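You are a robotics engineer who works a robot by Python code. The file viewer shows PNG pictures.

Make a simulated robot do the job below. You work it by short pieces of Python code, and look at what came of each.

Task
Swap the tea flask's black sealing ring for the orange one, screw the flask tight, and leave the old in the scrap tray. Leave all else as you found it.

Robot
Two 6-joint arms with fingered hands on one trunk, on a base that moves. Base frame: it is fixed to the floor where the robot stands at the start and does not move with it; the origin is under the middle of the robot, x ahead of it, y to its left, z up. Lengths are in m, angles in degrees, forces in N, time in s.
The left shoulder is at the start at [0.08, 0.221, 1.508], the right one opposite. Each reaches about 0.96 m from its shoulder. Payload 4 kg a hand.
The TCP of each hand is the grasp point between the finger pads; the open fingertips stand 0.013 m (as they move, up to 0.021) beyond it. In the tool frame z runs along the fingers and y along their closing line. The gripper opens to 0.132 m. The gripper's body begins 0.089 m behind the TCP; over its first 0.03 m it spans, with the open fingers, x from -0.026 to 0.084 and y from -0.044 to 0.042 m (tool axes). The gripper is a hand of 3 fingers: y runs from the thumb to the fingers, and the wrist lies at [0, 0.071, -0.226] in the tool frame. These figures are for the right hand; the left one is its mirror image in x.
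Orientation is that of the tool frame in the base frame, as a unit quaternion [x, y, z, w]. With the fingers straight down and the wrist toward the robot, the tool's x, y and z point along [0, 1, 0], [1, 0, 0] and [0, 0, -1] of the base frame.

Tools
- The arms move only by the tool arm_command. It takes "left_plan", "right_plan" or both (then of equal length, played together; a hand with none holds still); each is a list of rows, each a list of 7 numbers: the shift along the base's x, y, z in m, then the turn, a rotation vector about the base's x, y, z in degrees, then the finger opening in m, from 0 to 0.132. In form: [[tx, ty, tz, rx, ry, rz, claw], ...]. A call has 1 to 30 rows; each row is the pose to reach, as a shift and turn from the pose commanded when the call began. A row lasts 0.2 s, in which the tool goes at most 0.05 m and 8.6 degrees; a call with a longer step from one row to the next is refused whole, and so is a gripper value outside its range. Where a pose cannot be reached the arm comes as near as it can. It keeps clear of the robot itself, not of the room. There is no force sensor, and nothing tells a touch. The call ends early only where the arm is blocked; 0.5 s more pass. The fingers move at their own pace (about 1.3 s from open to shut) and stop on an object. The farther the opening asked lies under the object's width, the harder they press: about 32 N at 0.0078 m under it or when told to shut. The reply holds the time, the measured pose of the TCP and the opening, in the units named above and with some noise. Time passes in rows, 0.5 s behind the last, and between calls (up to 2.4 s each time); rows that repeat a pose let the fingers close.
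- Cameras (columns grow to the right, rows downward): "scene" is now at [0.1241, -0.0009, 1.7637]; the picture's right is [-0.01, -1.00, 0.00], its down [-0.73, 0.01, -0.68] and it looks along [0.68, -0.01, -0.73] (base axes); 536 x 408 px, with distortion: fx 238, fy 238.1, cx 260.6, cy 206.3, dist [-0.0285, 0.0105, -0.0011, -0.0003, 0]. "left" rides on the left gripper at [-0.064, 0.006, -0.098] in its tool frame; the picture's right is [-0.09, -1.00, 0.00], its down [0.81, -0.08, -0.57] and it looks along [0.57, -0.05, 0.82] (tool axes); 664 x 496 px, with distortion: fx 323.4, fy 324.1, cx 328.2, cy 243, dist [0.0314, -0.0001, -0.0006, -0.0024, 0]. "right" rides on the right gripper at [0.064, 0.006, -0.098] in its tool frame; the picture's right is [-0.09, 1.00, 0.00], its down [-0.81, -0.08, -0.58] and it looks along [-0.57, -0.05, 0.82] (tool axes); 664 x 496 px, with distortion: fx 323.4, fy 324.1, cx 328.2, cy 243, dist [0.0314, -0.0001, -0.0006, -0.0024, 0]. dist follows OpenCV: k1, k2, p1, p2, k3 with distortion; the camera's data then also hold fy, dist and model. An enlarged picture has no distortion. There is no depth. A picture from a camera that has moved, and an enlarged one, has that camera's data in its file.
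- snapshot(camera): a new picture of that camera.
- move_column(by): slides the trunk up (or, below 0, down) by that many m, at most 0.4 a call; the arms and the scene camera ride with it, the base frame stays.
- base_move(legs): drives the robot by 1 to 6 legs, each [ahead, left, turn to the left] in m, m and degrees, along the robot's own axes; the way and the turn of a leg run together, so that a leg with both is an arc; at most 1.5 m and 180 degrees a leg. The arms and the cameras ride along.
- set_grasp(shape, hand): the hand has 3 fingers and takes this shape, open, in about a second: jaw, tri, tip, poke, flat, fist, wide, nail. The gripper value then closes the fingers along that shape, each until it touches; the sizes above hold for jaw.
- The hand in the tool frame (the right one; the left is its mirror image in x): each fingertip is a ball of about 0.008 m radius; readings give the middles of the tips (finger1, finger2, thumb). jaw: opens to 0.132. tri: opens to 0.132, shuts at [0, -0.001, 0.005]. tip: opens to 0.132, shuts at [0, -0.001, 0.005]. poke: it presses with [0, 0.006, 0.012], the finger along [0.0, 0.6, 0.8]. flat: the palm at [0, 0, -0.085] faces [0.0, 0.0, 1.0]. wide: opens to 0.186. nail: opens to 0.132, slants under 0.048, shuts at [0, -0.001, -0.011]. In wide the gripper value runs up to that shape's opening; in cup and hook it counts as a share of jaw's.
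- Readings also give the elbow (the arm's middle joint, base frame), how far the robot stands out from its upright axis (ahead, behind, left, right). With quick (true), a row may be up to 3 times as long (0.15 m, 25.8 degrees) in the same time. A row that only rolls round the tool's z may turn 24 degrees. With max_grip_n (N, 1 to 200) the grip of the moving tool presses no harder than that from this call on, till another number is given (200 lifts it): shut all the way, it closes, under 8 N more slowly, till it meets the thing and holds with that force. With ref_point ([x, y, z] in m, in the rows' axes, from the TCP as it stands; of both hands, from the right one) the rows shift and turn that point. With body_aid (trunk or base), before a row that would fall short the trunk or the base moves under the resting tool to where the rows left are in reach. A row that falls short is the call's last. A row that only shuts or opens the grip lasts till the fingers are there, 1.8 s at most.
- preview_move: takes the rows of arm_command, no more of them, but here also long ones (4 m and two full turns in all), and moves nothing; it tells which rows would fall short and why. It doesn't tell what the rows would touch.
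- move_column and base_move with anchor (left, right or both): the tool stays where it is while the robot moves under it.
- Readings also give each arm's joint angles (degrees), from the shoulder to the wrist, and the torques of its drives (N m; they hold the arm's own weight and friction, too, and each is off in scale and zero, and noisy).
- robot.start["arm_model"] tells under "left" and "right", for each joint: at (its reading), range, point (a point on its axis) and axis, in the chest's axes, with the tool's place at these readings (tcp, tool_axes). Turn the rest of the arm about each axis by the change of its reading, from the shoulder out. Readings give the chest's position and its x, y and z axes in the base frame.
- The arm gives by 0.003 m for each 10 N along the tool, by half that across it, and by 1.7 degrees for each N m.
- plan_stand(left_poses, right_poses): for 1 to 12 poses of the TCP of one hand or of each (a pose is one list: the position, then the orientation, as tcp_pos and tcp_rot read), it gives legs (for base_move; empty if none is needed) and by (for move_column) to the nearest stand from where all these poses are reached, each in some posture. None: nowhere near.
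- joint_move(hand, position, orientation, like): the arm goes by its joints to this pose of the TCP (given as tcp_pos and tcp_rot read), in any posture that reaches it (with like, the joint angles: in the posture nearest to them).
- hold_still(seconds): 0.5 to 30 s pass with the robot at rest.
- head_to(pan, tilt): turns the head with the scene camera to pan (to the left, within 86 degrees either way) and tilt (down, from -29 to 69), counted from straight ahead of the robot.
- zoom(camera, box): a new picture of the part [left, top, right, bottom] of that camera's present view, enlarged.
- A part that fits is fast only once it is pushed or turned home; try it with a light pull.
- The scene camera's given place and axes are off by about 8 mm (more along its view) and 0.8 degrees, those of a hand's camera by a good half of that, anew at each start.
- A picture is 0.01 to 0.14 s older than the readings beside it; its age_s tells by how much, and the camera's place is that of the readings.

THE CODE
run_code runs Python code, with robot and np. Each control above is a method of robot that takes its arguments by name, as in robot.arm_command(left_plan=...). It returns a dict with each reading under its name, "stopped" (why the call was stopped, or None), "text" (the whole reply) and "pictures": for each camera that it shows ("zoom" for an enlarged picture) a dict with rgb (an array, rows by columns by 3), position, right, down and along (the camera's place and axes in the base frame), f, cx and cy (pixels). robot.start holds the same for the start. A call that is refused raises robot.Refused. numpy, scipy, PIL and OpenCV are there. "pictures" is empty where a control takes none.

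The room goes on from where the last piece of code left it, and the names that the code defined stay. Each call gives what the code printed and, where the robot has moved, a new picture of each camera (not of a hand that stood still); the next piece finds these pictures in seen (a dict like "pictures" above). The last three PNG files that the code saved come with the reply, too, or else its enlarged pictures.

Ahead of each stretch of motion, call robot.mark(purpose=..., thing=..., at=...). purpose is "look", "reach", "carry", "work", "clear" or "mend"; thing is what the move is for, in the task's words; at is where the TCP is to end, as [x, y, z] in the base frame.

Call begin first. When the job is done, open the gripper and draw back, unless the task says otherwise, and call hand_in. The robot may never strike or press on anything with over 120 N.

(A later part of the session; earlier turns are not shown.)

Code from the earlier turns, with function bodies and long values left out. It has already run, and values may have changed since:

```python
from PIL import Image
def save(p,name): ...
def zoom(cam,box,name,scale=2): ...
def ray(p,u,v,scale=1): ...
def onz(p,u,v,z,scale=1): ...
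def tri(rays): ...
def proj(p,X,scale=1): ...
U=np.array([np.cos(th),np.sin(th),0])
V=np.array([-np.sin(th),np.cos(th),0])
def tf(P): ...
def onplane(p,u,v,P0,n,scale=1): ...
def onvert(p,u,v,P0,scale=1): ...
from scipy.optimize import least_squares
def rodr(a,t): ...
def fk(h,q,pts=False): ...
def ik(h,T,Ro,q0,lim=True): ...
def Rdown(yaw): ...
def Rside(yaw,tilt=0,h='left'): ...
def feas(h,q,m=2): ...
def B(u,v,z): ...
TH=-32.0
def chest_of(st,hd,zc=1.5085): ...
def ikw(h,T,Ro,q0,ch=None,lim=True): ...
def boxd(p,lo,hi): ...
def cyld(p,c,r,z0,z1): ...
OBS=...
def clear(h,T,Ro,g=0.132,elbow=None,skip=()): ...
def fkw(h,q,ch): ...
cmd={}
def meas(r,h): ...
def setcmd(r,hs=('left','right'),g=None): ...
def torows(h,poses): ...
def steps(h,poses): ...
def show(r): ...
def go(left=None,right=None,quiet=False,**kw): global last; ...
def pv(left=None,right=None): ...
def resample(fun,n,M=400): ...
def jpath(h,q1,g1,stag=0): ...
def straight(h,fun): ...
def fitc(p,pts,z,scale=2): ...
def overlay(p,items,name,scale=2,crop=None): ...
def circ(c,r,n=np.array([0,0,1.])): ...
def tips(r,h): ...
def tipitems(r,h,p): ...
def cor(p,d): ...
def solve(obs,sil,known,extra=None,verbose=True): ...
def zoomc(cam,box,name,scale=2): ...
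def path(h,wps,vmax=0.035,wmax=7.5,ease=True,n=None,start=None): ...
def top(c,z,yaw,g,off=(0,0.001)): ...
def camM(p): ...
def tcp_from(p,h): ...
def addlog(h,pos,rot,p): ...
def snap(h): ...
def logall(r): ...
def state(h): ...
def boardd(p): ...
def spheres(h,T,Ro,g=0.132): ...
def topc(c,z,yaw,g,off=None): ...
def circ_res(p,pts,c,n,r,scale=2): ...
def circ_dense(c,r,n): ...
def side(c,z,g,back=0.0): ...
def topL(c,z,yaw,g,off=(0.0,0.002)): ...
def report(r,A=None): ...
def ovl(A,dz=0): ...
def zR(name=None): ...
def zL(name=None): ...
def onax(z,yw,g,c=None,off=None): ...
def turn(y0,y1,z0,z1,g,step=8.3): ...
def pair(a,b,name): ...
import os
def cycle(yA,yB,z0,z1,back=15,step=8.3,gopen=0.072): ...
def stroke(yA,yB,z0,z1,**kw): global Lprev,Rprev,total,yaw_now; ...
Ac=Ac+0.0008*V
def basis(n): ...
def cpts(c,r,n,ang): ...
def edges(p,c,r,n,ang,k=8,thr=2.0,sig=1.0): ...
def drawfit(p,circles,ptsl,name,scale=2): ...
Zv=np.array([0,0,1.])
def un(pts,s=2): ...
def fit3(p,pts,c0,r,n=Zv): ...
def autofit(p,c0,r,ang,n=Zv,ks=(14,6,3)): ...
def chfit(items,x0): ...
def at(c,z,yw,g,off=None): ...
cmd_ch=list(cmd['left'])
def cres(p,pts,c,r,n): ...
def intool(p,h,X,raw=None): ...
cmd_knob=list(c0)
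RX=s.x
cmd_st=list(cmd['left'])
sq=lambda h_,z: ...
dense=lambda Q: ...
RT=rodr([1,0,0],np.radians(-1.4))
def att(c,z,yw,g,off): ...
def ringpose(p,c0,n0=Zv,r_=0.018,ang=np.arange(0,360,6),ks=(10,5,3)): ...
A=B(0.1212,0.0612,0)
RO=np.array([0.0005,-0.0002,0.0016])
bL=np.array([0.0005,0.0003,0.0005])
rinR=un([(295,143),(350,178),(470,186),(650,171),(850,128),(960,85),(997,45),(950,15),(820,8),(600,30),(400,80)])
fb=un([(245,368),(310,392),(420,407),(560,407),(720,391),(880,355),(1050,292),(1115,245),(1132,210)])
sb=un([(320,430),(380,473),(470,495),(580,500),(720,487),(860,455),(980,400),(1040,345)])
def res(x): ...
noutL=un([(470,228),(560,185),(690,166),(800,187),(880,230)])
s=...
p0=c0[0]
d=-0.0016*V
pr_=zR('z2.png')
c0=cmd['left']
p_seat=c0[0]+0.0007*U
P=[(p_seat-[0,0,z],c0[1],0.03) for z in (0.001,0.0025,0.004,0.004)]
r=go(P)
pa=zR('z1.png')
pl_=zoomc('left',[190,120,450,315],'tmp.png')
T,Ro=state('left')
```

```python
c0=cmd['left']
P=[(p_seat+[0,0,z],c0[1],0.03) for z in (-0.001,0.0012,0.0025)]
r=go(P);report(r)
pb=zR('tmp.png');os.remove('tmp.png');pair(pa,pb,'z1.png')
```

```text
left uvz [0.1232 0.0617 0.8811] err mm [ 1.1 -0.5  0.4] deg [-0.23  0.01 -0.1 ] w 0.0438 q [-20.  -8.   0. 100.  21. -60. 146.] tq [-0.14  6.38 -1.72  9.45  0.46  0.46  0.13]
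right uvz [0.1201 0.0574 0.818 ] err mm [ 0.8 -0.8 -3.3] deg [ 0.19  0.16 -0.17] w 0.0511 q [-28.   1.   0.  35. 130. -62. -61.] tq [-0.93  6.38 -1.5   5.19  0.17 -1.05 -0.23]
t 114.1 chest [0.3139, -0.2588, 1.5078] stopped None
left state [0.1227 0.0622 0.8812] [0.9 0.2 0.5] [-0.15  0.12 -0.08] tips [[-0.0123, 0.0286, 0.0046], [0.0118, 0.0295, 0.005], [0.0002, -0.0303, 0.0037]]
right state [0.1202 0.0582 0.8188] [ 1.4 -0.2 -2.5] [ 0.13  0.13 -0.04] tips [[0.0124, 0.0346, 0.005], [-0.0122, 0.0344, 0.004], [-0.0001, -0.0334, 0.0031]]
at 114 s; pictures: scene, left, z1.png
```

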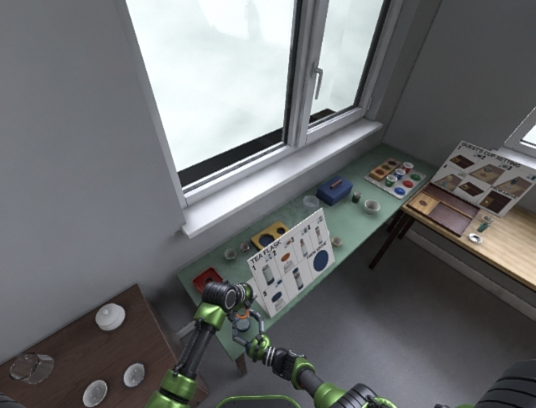

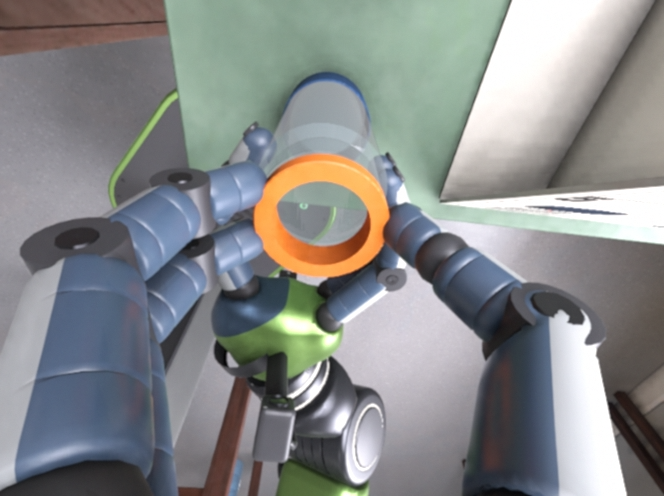

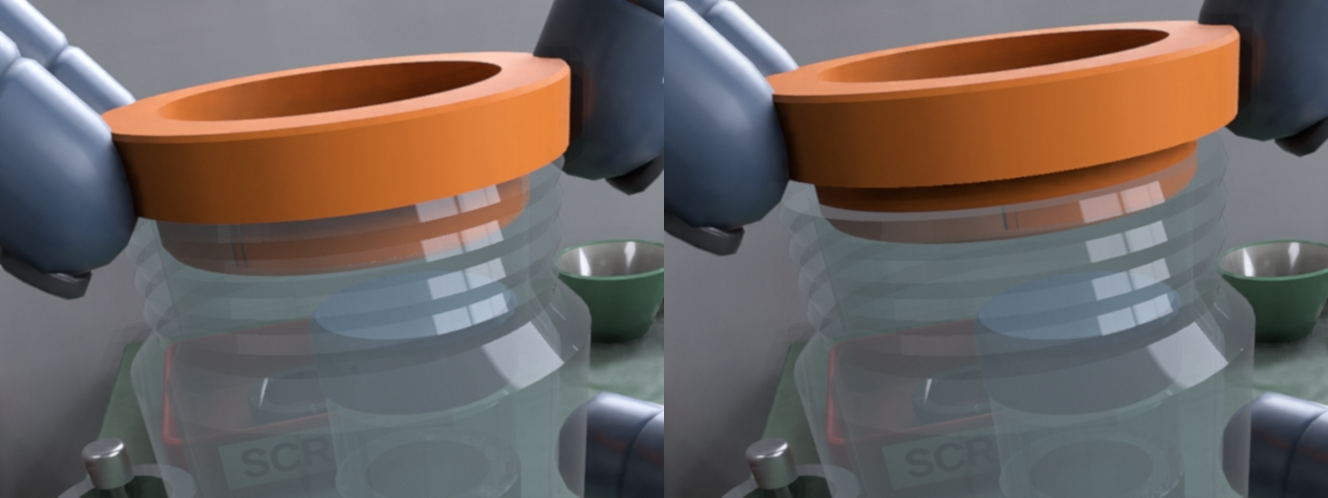

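```python
c0=cmd['left']
P=[(p_seat+[0,0,z],c0[1],0.03) for z in (0.008,0.013,0.013,0.009,0.005,0.002,-0.001,-0.004,-0.0055,-0.0055)]
r=go(P);report(r)
pa=zR('z1.png');pl_=zoomc('left',[190,120,450,315],'tmp.png');os.remove('tmp.png')
T,Ro=state('left');c,n,pts=ringpose(pl_,T+Ro@RO)
```

```text
left uvz [0.1223 0.0627 0.8758] err mm [0.9 0.8 3.1] deg [ 0.03  0.03 -0.1 ] w 0.0439 q [-21.  -7.   0.  99.  21. -59. 145.] tq [-1.2   4.56 -2.13  6.7   0.3   0.44  0.18]
right uvz [0.1199 0.0573 0.8179] err mm [ 0.6 -0.8 -3.4] deg [ 0.08  0.03 -0.14] w 0.0512 q [-28.   1.   0.  35. 130. -62. -61.] tq [-0.92  6.61 -1.43  5.44  0.06 -1.39 -0.3 ]
t 116.4 chest [0.3124, -0.2586, 1.5086] stopped None
left state [0.123  0.0623 0.8782] [1.3 0.1 5.5] [ 0.11 -0.   -0.01] tips [[-0.0123, 0.0286, 0.0046], [0.0116, 0.0304, 0.0038], [-0.0004, -0.0281, 0.0036]]
right state [0.1193 0.0583 0.8186] [ 0.7  0.4 -2.7] [ 0.1  -0.01 -0.18] tips [[0.0124, 0.0346, 0.005], [-0.0122, 0.0344, 0.004], [-0.0001, -0.0334, 0.0031]]
ring [0.1227 0.061  0.8792] tilt uv [-11.8   5.8] rms 0.125 tool [ 0.0014  0.0004 -0.001 ]
at 116 s; pictures: scene, left, z1.png
```

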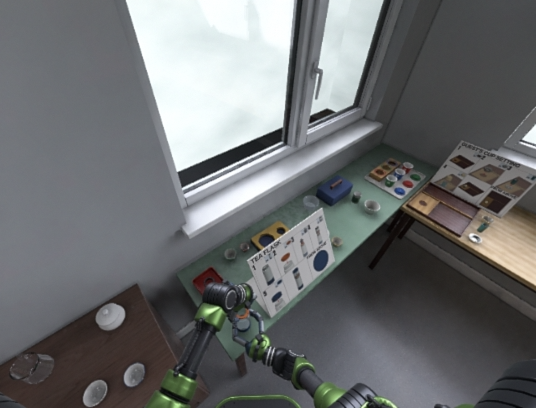

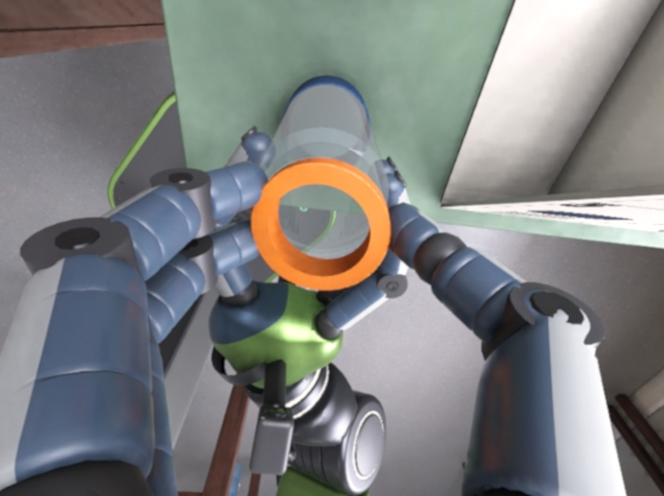

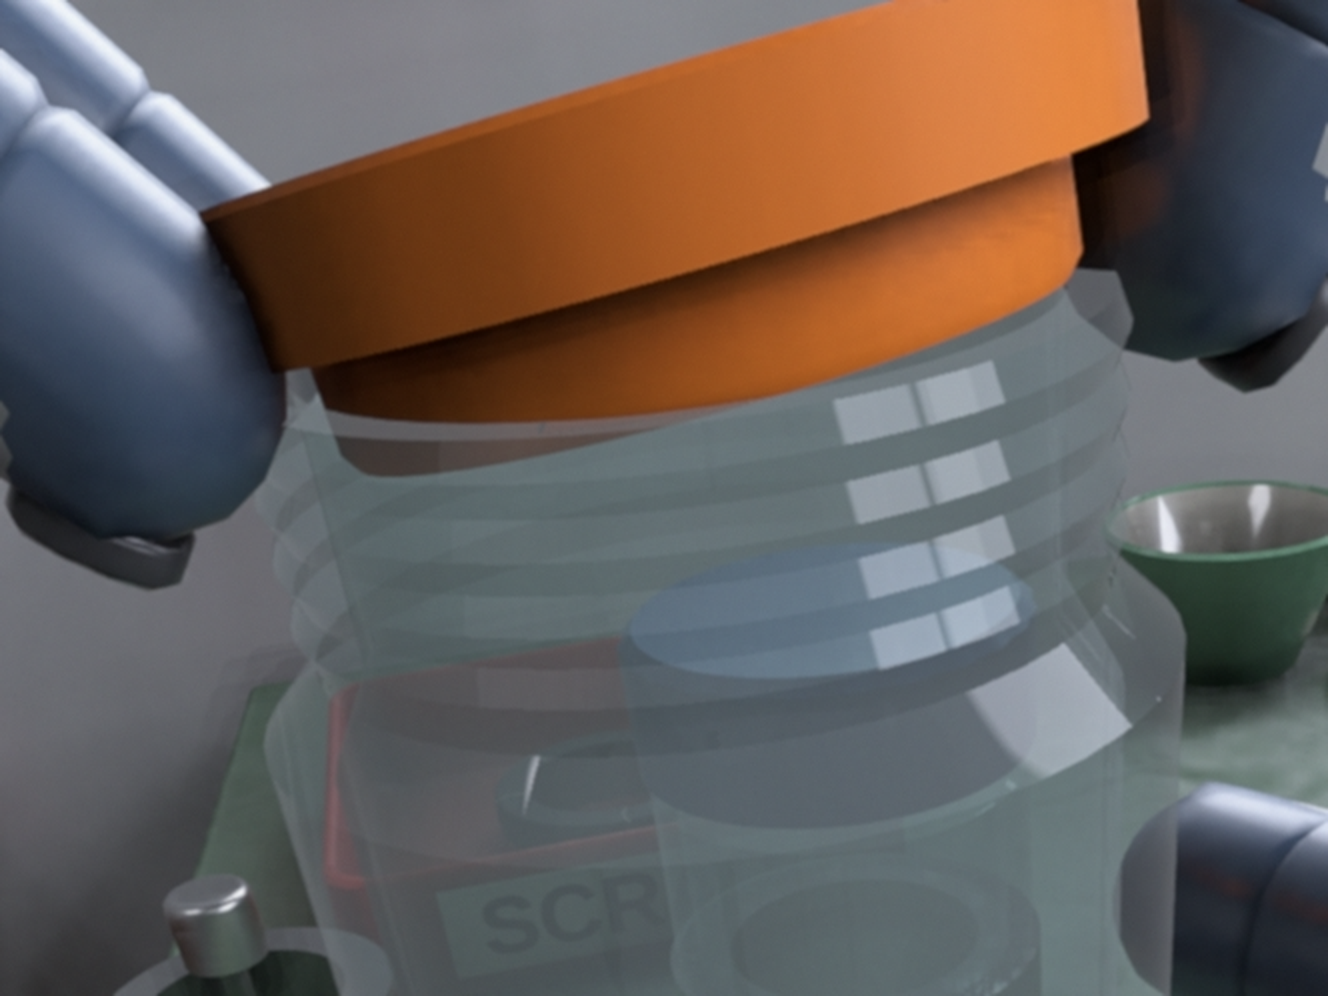

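```python
pr_=pa
fb=un([(288,370),(400,350),(600,298),(800,238),(1000,177),(1148,118)])
ft=un([(204,214),(300,180),(500,115),(700,55),(870,5)])
sb=un([(340,452),(375,476),(480,468),(640,433),(800,391),(950,340),(1060,290),(1083,250)])
def res(x):
    b=B(*x[:3]);n=Zv+x[3]*U+x[4]*V;n/=np.linalg.norm(n)
    return np.r_[cres(pr_,fb,b-n*0.007,0.0252,n),cres(pr_,ft,b,0.0248,n),cres(pr_,sb,b-n*0.0128,0.0211,n)]*1000
s=least_squares(res,[0.121,0.061,0.882,-0.2,0.1],x_scale=0.001,loss='soft_l1',f_scale=0.3);print('ring',s.x[:3],np.degrees(s.x[3:]),np.sqrt((s.fun**2).mean()))
n=Zv+s.x[3]*U+s.x[4]*V;n/=np.linalg.norm(n);print('spigot bottom centre',tf(B(*s.x[:3])-n*0.0128))
nout=un([(290,428),(400,440),(530,437),(700,420),(834,401),(993,361),(1090,320)])
cn,e=fit3(pr_,nout,A+[0,0,0.8715],0.0245);print('neck',tf(cn),e)
pl_=zoomc('left',[190,120,450,315],'z1.png');ps_=zoomc('scene',[215,290,265,335],'z2.png')
```

```text
ring [0.1191 0.0583 0.8825] [-7.3346  5.1001] 0.10008547845749508
spigot bottom centre [0.1208 0.0572 0.8699]
neck [0.1191 0.0584 0.8718] 0.03259535615211707
at 116 s; pictures: z1.png, z2.png
```

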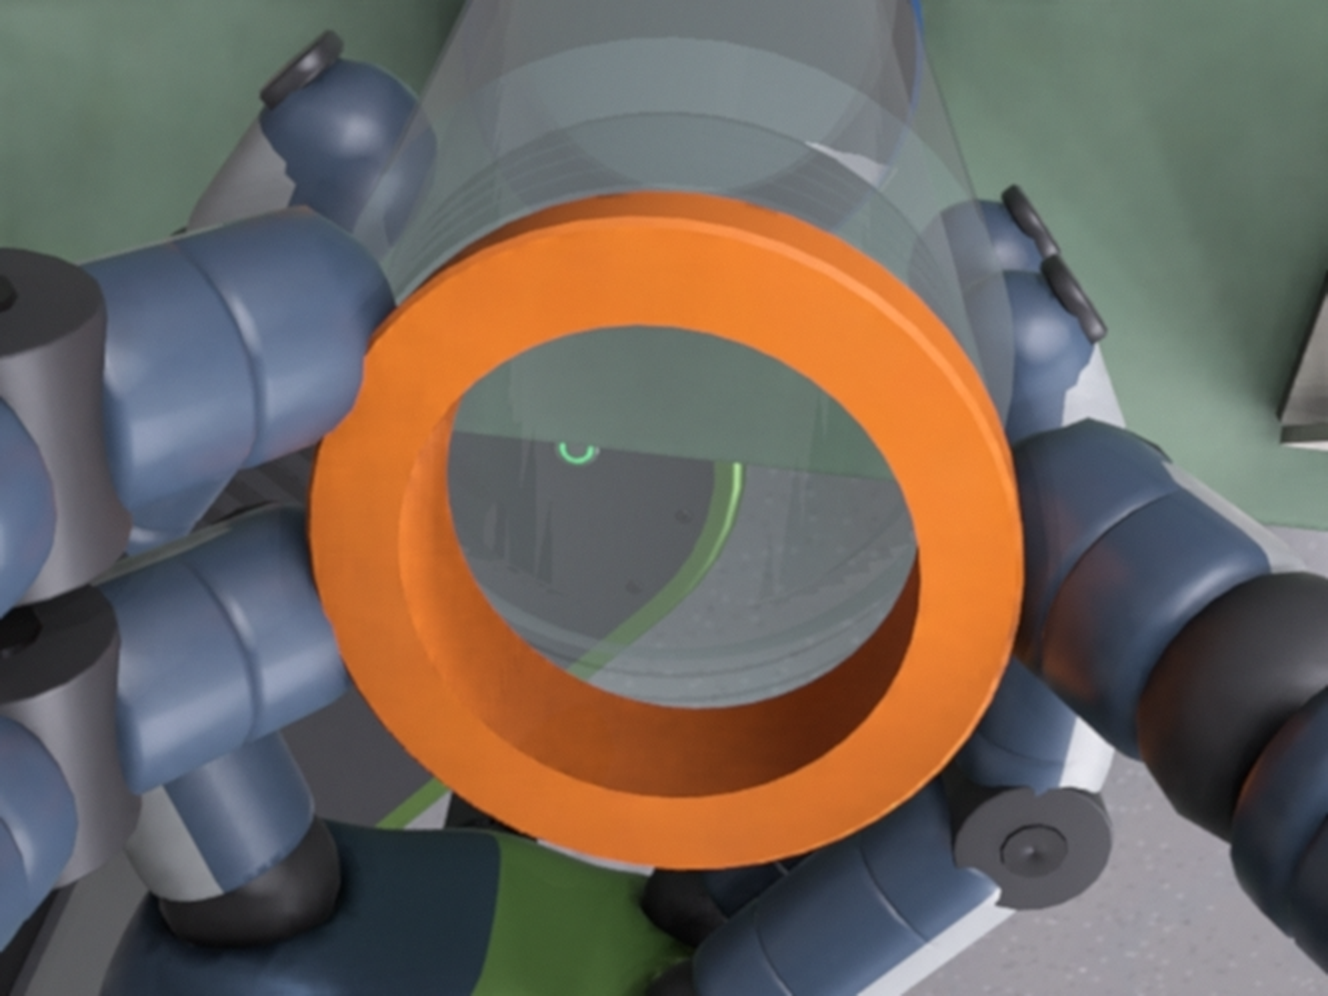

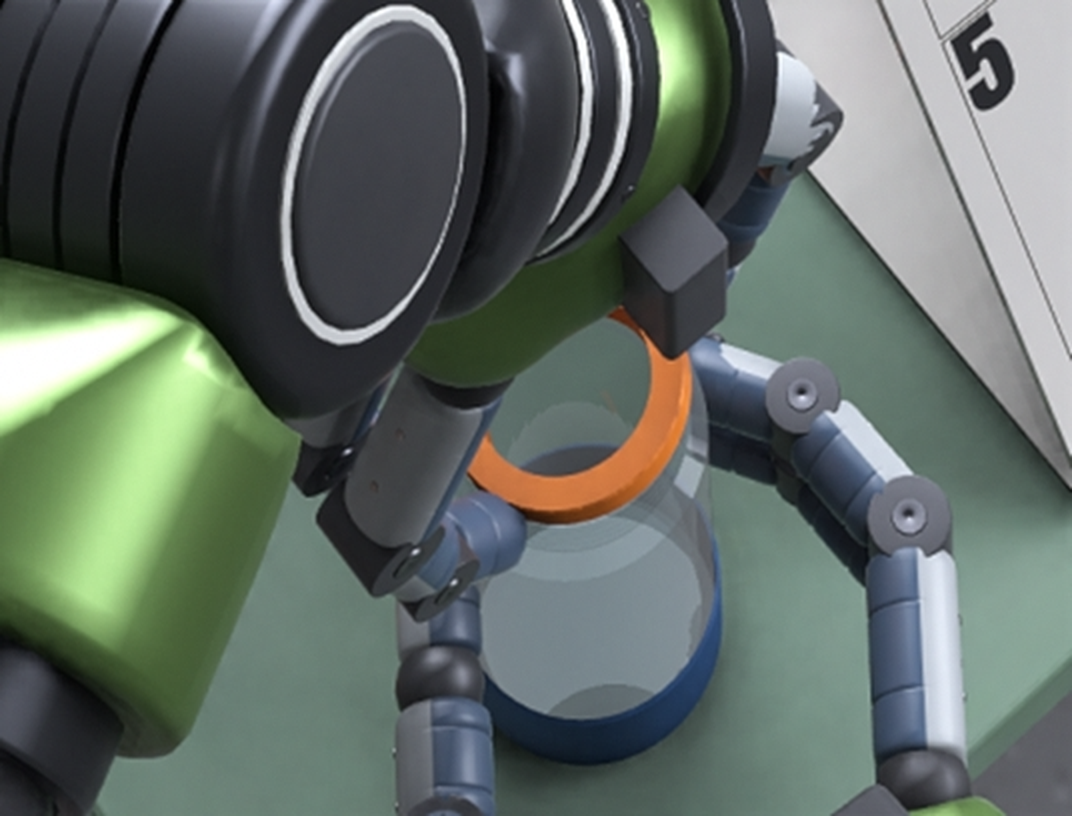

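```python
c0=cmd['left'];p0=c0[0];d=-0.0015*U+0.001*V
robot.mark(purpose='mend',thing='orange sealing ring',at=list(map(float,p0+d+[0,0,0.004])))
P=[(p0+[0,0,0.003]+0.3*d,c0[1],0.03),(p0+[0,0,0.0045]+d,c0[1],0.03),(p0+[0,0,0.0045]+d,c0[1],0.03),(p0+[0,0,0.0045]+d,c0[1],0.062)]
r=go(P);report(r)
pa=zR('z1.png');pl_=zoomc('left',[190,120,450,315],'z2.png')
T,Ro=state('left');c,n,pts=ringpose(pl_,T+Ro@RO)
```

```text
left uvz [0.1201 0.0631 0.8784] err mm [-0.1  0.6  1.2] deg [ 0.13  0.08 -0.1 ] w 0.0604 q [-20.  -8.   0. 100.  21. -59. 145.] tq [-0.51  6.9  -1.57  9.15  0.39  0.41 -0.04]
right uvz [0.1199 0.0574 0.8179] err mm [ 0.7 -0.7 -3.4] deg [ 0.08  0.03 -0.14] w 0.0512 q [-28.   1.   0.  35. 130. -62. -61.] tq [-0.38  6.38 -1.53  5.79  0.32 -1.13 -0.24]
t 118.3 chest [0.3135, -0.2592, 1.5079] stopped None
left state [0.12   0.0631 0.8775] [-0.1  0.7  0.3] [ 0.25  0.02 -0.05] tips [[-0.0125, 0.0381, 0.0051], [0.0122, 0.037, 0.0052], [0.0002, -0.0398, 0.0043]]
right state [0.1193 0.0585 0.8186] [ 0.7  0.5 -2.7] [ 0.1  -0.01 -0.17] tips [[0.0124, 0.0346, 0.005], [-0.0122, 0.0344, 0.004], [-0.0001, -0.0334, 0.0031]]
ring [0.1205 0.0618 0.8749] tilt uv [1.2 0.1] rms 0.13 tool [ 0.0013 -0.0006  0.0025]
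at 118 s; pictures: scene, left, z1.png, z2.png
```

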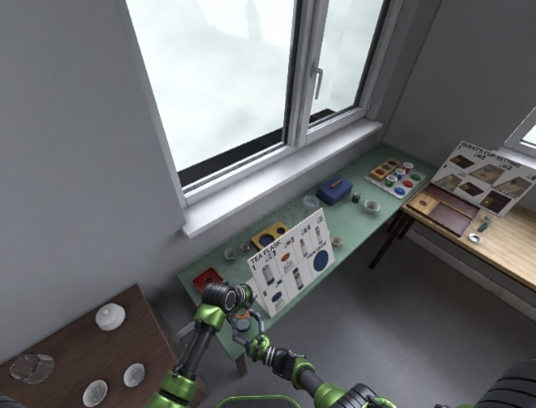

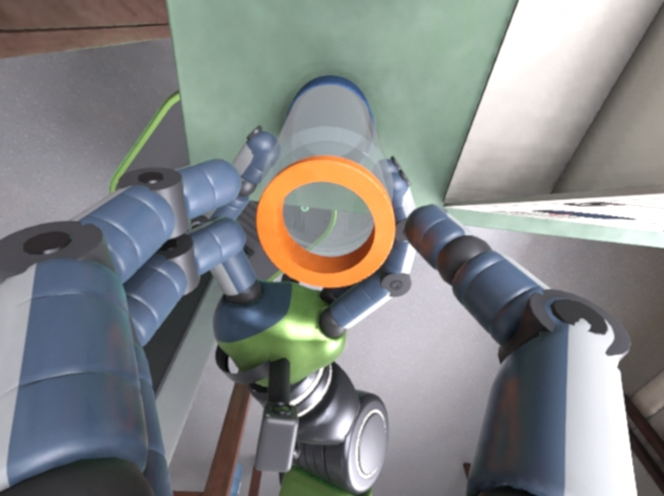

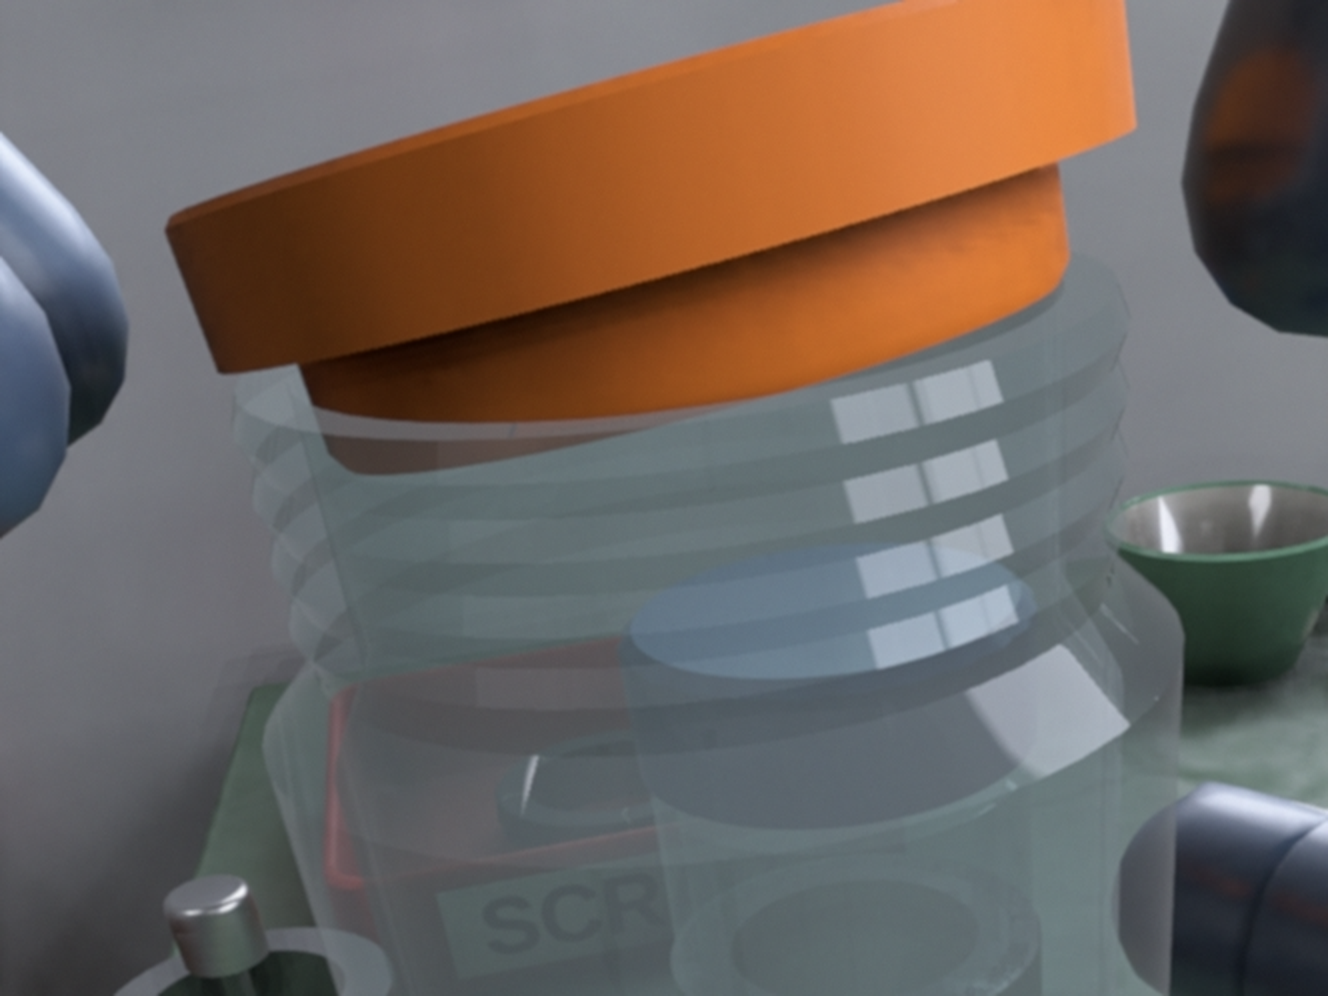

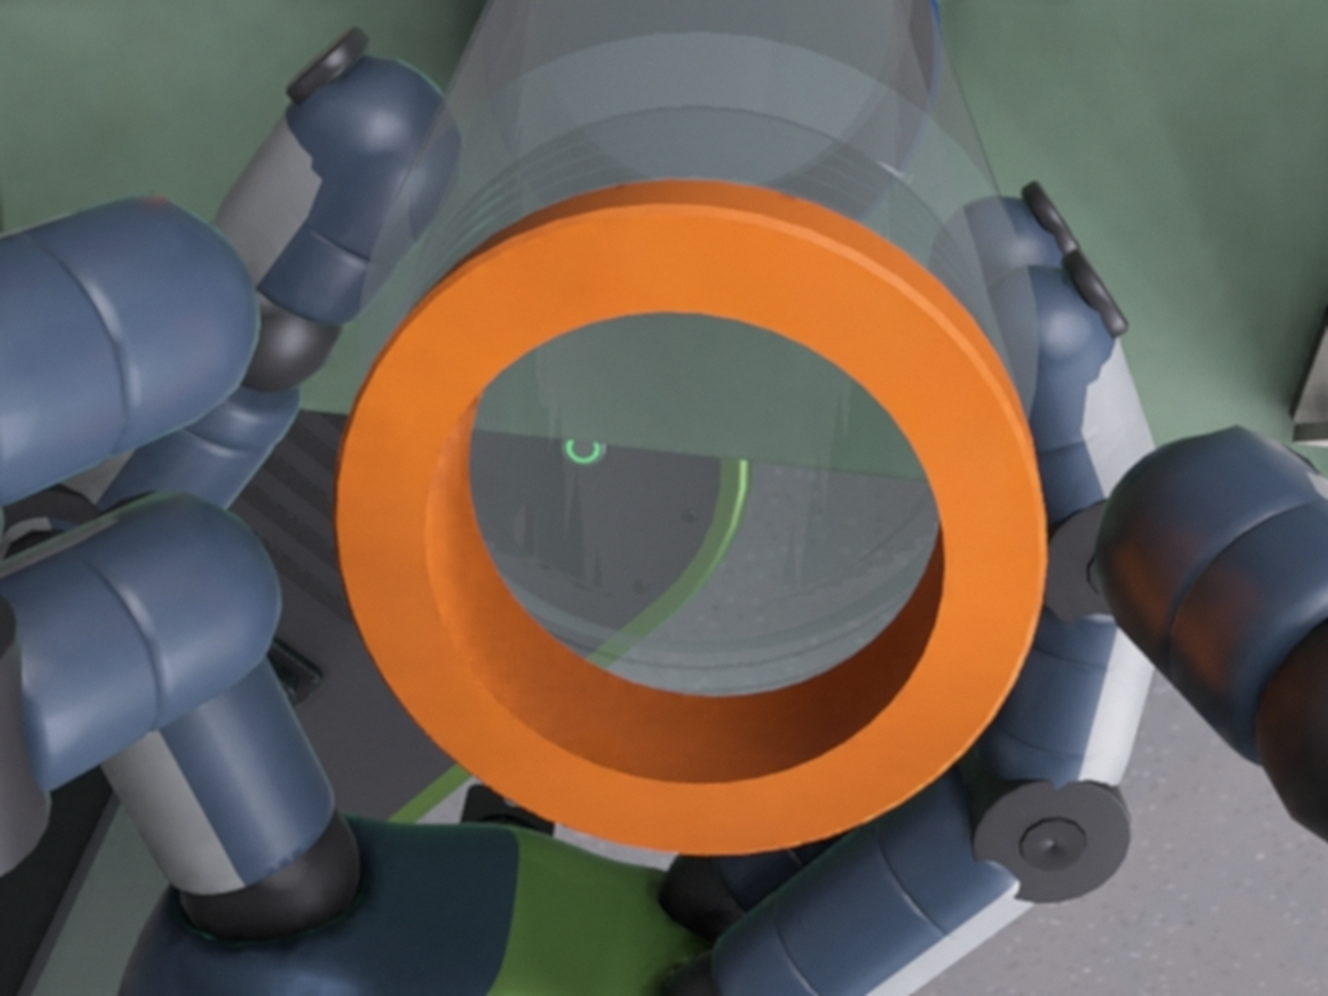

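```python
pr_=pa
fb=un([(219,372),(300,364),(400,347),(600,297),(800,240),(1000,180),(1136,127)])
ft=un([(172,217),(300,173),(500,108),(700,50),(880,4)])
sb=un([(328,452),(362,475),(480,464),(640,430),(800,391),(950,340),(1050,296),(1069,255)])
def res(x):
    b=B(*x[:3]);n=Zv+x[3]*U+x[4]*V;n/=np.linalg.norm(n)
    return np.r_[cres(pr_,fb,b-n*0.007,0.0252,n),cres(pr_,ft,b,0.0248,n),cres(pr_,sb,b-n*0.0128,0.0211,n)]*1000
s=least_squares(res,[0.119,0.059,0.882,-0.13,0.09],x_scale=0.001,loss='soft_l1',f_scale=0.3);print('ring',s.x[:3],np.degrees(s.x[3:]),np.sqrt((s.fun**2).mean()))
n=Zv+s.x[3]*U+s.x[4]*V;n/=np.linalg.norm(n);print('spigot bottom centre',tf(B(*s.x[:3])-n*0.0128))
nout=un([(236,398),(280,427),(400,440),(530,436),(700,419),(832,400),(991,361),(1090,320),(1124,290)])
cn,e=fit3(pr_,nout,A+[0,0,0.8715],0.0245);print('neck',tf(cn),e)
rin=un([(426,530),(450,440),(530,355),(670,312),(810,345),(905,425),(944,545),(920,665),(840,748),(705,783),(560,745),(465,650)])
def res(x):
    m=Zv+x[3]*U+x[4]*V;return cres(pl_,rin,B(*x[:3]),0.018,m/np.linalg.norm(m))*1000
s=least_squares(res,[0.121,0.061,0.88,-0.13,0.09],x_scale=0.001);c=B(*s.x[:3]);print('left',s.x[:3],np.degrees(s.x[3:]),np.sqrt((s.fun**2).mean()),intool(pl_,'left',c))
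c,n,pts=ringpose(pl_,c,Zv+s.x[3]*U+s.x[4]*V,ks=(3,2))
```

```text
ring [0.1188 0.0587 0.8825] [-6.7813  5.2086] 0.1086096124378618
spigot bottom centre [0.1203 0.0575 0.8698]
neck [0.1196 0.0597 0.8715] 0.10414101848440153
left [0.1211 0.0633 0.8796] [-5.8936  5.984 ] 0.12401707576998115 [-0.0002 -0.0011 -0.0022]
ring [0.1209 0.0633 0.8798] tilt uv [-5.7  5.7] rms 0.033 tool [-0.0002 -0.0008 -0.0024]
at 118 s; pictures: none, as the robot has not moved
```

```python
c0=cmd['left'];Cc=c0[0]+c0[1]@np.array([-0.0002,-0.0009,-0.0023])   # ring's top centre, in commanded terms
dirn=np.cos(np.radians(-41))*U+np.sin(np.radians(-41))*V
Rn=Rdown(139+TH)@RT;thumb=Rn@np.array([0,-0.0398,0.0043])
def thumb_at(rad,dz): return (Cc+dirn*rad+np.array([0,0,0.0036+dz])-thumb,Rn,0.062)
P=path('left',[thumb_at(0.040,0.0058)],wmax=8,ease=False)
P+=[thumb_at(0.036,0.0058),thumb_at(0.033,0.0058),thumb_at(0.031,0.0056),thumb_at(0.0295,0.005),thumb_at(0.029,0.003),thumb_at(0.029,0.0005)]
for p in P: print(tf(p[0]),clear('left',*p,skip=('table','body')))
r=robot.preview_move(left_plan=torows('left',P));print(r['text'])
assert 'every row is in reach' in r['text']
robot.mark(purpose='mend',thing='orange sealing ring',at=list(map(float,P[-1][0])))
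r=go(P);report(r)
pa=zR('z1.png');pl_=zoomc('left',[210,105,470,300],'z2.png')
```

```text
[0.1207 0.0626 0.88  ] (np.float64(0.054), 'board', 5)
[0.1209 0.0626 0.8828] (np.float64(0.06), 'board', 2)
[0.1211 0.0626 0.8857] (np.float64(0.056), 'board', 9)
[0.1213 0.0626 0.8885] (np.float64(0.05), 'board', 9)
[0.1215 0.0626 0.8913] (np.float64(0.045), 'board', 9)
[0.1217 0.0626 0.8941] (np.float64(0.041), 'board', 9)
[0.1187 0.0652 0.8941] (np.float64(0.042), 'board', 9)
[0.1164 0.0672 0.8941] (np.float64(0.044), 'board', 9)
[0.1149 0.0685 0.8939] (np.float64(0.044), 'board', 9)
[0.1137 0.0695 0.8933] (np.float64(0.045), 'board', 9)
[0.1134 0.0698 0.8913] (np.float64(0.045), 'board', 9)
[0.1134 0.0698 0.8888] (np.float64(0.044), 'board', 9)
every row is in reach
left fingertips at the last pose, as now bent (base frame): [[0.705, -0.025, 0.885], [0.682, -0.032, 0.885], [0.717, -0.103, 0.884]]
left uvz [0.1143 0.0695 0.8899] err mm [ 0.6 -0.7  1.1] deg [0.18 0.28 0.02] w 0.0613 q [-14.  -2.   0.  97.  37. -85. 103.] tq [ 0.09  7.31 -1.75  8.35  0.52  0.32  0.01]
right uvz [0.1199 0.0574 0.8179] err mm [ 0.7 -0.7 -3.4] deg [ 0.08  0.03 -0.14] w 0.0512 q [-28.   1.   0.  35. 130. -62. -61.] tq [-0.44  6.17 -1.52  5.67  0.27 -1.11 -0.2 ]
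t 121.2 chest [0.3137, -0.2592, 1.5079] stopped None
left state [0.113  0.071  0.8904] [0.3 1.2 1.5] [0.18 0.34 0.08] tips [[-0.0123, 0.0387, 0.0053], [0.0122, 0.037, 0.0052], [0.0002, -0.0398, 0.0043]]
right state [0.1193 0.0585 0.8186] [ 0.7  0.5 -2.7] [ 0.1  -0.02 -0.16] tips [[0.0124, 0.0346, 0.005], [-0.0122, 0.0344, 0.004], [-0.0001, -0.0334, 0.0031]]
at 121 s; pictures: scene, left, z1.png, z2.png
```

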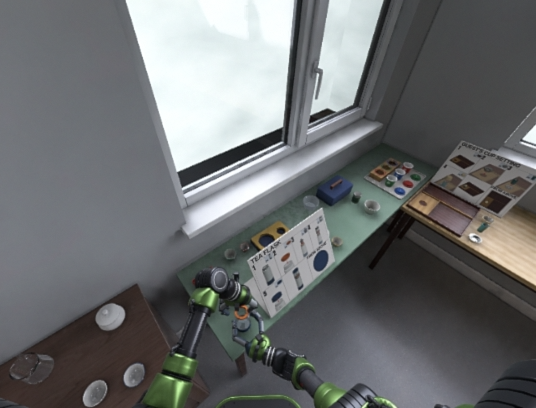

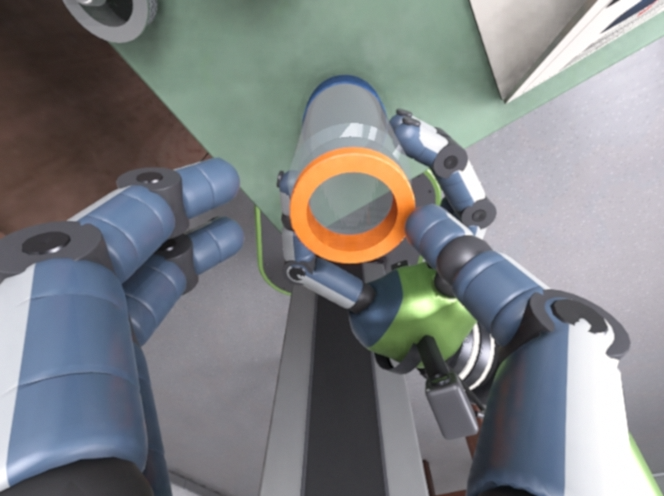

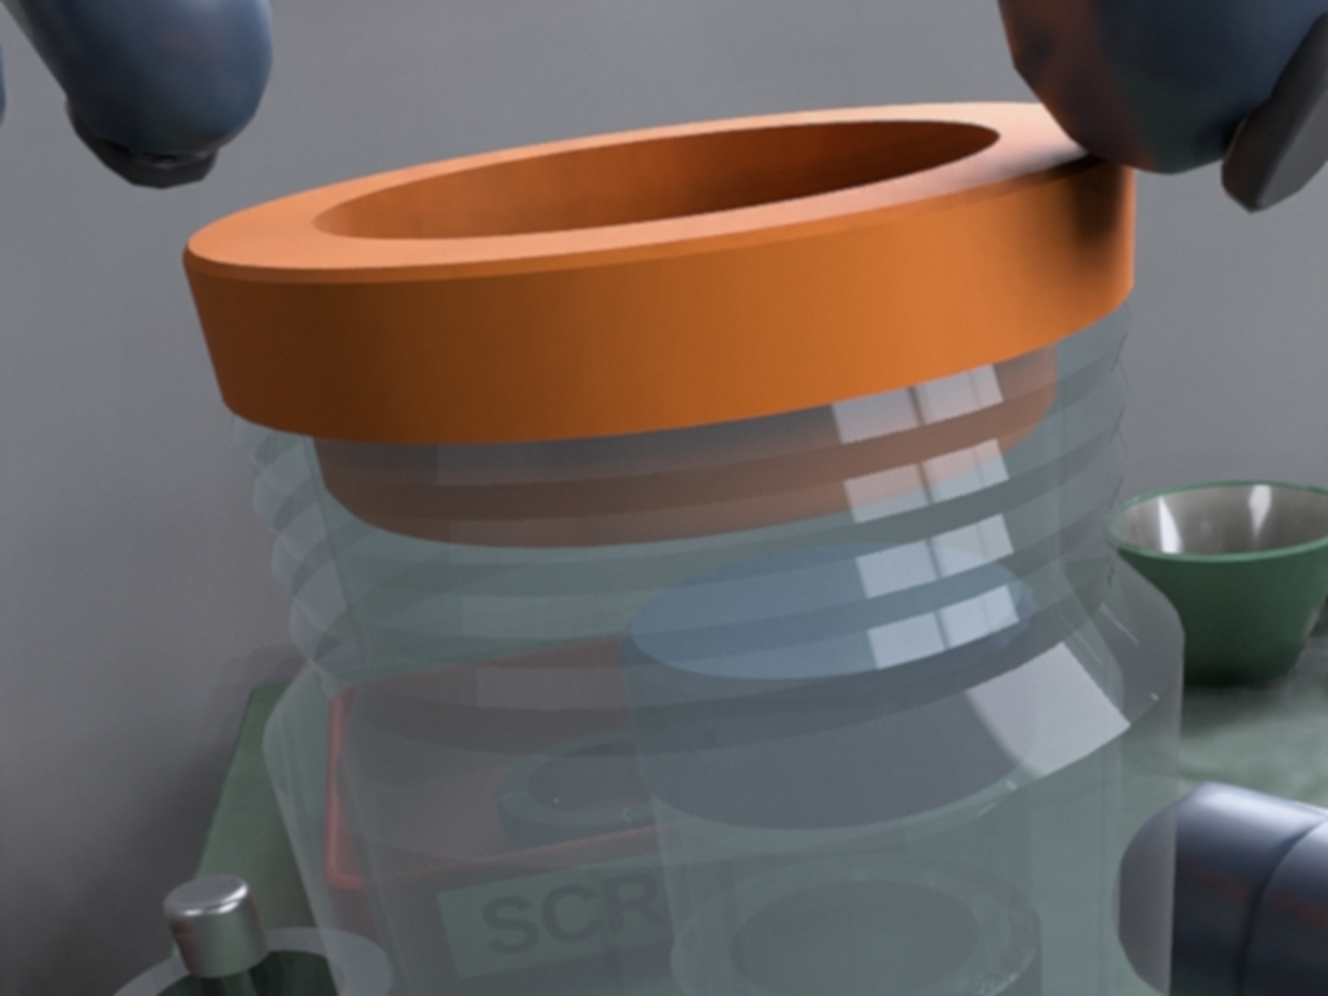

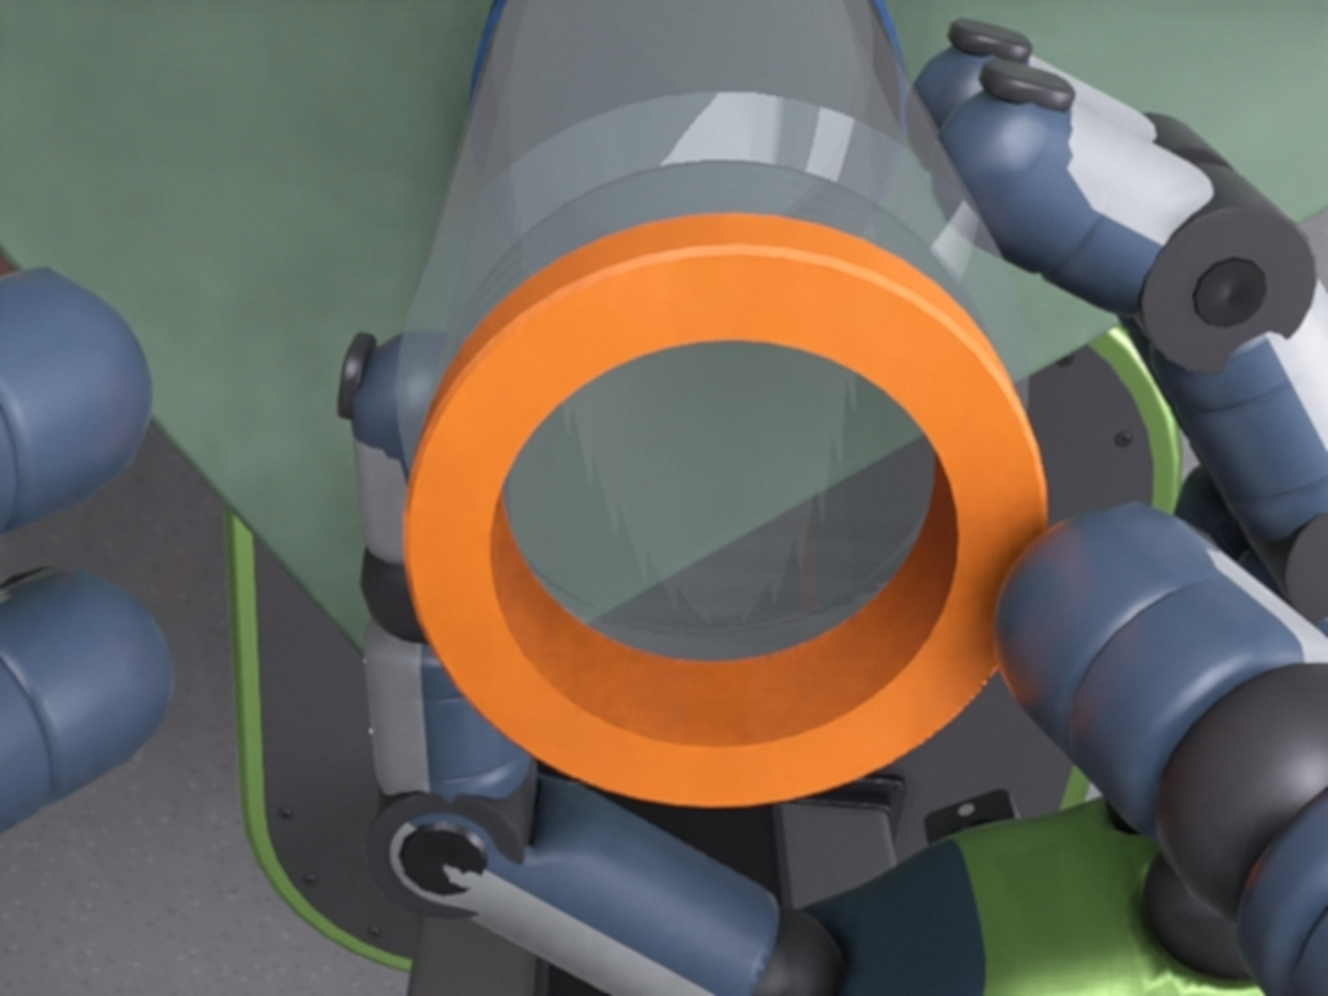

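```python
import inspect
print(cmd)
print('bL',bL,'Ac',Ac,tf(Ac),'A',A if 'A' in globals() else None)
print(OBS)
```

```text
{'left': [array([ 0.7042, -0.0647,  0.8888]), array([[-0.9563, -0.2923, -0.0071],
       [-0.2924,  0.956 ,  0.0234],
       [ 0.    ,  0.0244, -0.9997]]), 0.062], 'right': [array([ 0.7025, -0.0779,  0.8213]), array([[ 0.0467,  0.7431,  0.6675],
       [ 0.0518, -0.6691,  0.7413],
       [ 0.9976,  0.    , -0.0698]]), 0.035]}
bL [0.0005 0.0003 0.0005] Ac [ 0.7063 -0.0758  0.8752] [0.121  0.0615 0.8752] A [ 0.7063 -0.0761  0.    ]
{'board': <function boardd at 0x7f9ee50aca40>, 'table': <function <lambda> at 0x7f9ee50acea0>, 'wall': <function <lambda> at 0x7f9ee538f380>, 'sill': <function <lambda> at 0x7f9ee538f420>, 'cab': <function <lambda> at 0x7f9ee50acfe0>, 'bowls': <function <lambda> at 0x7f9ee538f600>, 'tray': <function <lambda> at 0x7f9ee50acf40>, 'body': <function <lambda> at 0x7f9ee50bf880>, 'cham': <function <lambda> at 0x7f9ee4d63b00>, 'str': <function <lambda> at 0x7f9ee50be840>}
at 121 s; pictures: none, as the robot has not moved
```

```python
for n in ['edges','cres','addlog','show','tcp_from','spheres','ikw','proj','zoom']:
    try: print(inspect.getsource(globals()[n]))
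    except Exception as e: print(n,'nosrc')
print('cmd_st',tf(cmd_st[0]),cmd_st[2],'cmd_knob',tf(cmd_knob[0]),cmd_knob[2],'cmd_ch',tf(cmd_ch[0]),cmd_ch[2])
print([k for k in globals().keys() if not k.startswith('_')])
for h in ['left','right','scene']:
    Image.fromarray(snap(h)['rgb']).save(h+'.png')
```

```text
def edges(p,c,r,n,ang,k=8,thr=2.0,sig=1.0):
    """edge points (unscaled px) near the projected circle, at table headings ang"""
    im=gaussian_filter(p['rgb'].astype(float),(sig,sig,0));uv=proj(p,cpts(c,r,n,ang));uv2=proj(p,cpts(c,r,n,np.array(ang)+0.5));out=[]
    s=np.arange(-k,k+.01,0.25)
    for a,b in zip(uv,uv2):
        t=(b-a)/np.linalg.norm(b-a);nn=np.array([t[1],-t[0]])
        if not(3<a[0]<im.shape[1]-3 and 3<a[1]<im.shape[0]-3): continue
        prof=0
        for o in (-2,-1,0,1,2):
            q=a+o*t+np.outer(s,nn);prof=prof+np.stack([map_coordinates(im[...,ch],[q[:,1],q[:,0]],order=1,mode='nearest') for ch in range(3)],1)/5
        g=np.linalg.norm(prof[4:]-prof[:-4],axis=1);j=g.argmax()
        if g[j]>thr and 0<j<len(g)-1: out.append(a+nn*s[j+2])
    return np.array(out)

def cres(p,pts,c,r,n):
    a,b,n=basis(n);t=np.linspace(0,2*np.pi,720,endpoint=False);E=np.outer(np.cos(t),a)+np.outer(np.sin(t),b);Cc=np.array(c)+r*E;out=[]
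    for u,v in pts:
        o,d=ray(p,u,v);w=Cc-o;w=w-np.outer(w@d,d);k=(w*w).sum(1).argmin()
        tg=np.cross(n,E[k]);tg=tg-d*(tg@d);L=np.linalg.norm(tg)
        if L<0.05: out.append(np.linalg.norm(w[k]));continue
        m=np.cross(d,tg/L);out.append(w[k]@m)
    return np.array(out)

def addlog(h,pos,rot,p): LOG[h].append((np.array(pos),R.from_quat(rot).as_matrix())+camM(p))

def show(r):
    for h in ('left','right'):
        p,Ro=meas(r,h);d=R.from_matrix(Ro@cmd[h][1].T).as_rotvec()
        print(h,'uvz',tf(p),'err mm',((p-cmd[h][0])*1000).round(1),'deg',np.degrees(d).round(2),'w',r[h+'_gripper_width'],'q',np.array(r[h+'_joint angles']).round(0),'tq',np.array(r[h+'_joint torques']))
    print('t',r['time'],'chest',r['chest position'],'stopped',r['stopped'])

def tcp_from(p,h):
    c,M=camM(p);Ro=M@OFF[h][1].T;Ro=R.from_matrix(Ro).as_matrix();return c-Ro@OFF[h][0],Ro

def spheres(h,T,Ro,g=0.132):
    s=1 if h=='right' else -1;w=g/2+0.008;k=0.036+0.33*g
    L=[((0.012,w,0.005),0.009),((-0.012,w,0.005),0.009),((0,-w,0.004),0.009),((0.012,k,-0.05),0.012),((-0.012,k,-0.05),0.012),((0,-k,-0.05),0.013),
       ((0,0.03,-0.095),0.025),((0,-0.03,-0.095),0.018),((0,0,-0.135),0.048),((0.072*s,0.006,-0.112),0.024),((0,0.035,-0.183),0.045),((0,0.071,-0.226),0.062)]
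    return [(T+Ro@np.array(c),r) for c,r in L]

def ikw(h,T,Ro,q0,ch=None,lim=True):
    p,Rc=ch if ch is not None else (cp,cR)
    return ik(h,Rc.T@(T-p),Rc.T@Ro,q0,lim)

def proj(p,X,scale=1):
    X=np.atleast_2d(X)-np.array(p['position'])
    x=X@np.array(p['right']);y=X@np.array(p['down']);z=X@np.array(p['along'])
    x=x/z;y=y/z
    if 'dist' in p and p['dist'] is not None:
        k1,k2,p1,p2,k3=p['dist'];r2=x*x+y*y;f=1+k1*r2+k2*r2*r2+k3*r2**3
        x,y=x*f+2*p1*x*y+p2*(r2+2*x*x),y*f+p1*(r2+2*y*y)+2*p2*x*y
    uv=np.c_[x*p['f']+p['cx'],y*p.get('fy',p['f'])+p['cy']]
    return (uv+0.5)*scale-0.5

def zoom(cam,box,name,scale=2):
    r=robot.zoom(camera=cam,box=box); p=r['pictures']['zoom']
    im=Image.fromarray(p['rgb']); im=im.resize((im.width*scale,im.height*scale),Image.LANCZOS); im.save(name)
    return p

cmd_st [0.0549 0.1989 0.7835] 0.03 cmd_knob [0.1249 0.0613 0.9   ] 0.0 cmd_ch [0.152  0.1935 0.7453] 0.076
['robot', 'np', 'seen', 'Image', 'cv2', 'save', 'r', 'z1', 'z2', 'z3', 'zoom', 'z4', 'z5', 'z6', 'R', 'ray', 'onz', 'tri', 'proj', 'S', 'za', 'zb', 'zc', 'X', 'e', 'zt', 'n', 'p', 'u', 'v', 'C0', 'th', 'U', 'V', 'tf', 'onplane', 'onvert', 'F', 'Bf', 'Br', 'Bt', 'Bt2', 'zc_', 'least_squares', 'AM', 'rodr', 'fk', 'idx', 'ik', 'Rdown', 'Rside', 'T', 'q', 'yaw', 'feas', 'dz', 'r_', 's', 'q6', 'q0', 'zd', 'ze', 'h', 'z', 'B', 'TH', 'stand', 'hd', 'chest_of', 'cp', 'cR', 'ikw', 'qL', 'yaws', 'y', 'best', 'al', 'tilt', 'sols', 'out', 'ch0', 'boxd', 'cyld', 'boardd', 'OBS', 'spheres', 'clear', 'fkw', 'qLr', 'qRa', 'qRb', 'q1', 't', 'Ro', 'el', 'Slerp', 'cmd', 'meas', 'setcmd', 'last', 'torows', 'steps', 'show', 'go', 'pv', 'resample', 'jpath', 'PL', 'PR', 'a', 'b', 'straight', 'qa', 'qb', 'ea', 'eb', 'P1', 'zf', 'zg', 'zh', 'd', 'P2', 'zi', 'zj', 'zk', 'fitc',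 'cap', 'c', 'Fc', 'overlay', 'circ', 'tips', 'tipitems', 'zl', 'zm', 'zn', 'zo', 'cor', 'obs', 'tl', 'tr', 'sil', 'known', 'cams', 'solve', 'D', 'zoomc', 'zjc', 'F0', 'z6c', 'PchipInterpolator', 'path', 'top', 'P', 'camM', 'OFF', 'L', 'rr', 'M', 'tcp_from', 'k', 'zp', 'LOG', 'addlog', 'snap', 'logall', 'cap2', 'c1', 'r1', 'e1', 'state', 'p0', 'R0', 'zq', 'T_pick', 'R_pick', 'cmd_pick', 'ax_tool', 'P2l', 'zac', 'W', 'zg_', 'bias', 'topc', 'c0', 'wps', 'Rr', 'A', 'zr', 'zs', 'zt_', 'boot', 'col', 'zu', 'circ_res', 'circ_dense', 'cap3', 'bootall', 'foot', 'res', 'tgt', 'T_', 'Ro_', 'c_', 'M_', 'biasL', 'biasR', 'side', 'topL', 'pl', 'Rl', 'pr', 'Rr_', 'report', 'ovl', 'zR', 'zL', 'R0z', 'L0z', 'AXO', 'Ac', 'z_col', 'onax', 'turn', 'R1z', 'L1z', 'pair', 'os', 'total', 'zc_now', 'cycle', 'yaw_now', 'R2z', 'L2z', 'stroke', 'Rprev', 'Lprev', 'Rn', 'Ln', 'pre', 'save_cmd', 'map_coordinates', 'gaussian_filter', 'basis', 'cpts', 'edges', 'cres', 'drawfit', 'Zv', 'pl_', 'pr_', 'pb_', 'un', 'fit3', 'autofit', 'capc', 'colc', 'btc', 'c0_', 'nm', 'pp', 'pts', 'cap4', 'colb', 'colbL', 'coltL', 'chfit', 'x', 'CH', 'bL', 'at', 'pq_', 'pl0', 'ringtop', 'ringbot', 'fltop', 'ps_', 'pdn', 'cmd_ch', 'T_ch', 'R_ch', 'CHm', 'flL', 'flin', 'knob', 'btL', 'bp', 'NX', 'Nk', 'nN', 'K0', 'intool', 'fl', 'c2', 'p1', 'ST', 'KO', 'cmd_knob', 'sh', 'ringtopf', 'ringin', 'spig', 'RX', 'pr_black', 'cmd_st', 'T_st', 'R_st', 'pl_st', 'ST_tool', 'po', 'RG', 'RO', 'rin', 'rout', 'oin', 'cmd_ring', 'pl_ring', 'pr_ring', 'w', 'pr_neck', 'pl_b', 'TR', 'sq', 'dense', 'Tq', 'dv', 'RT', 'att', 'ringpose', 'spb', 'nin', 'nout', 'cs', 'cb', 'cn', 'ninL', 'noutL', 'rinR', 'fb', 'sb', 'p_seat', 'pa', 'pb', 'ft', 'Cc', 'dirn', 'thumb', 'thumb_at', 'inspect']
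at 121 s; pictures: left.png, right.png, scene.png
```

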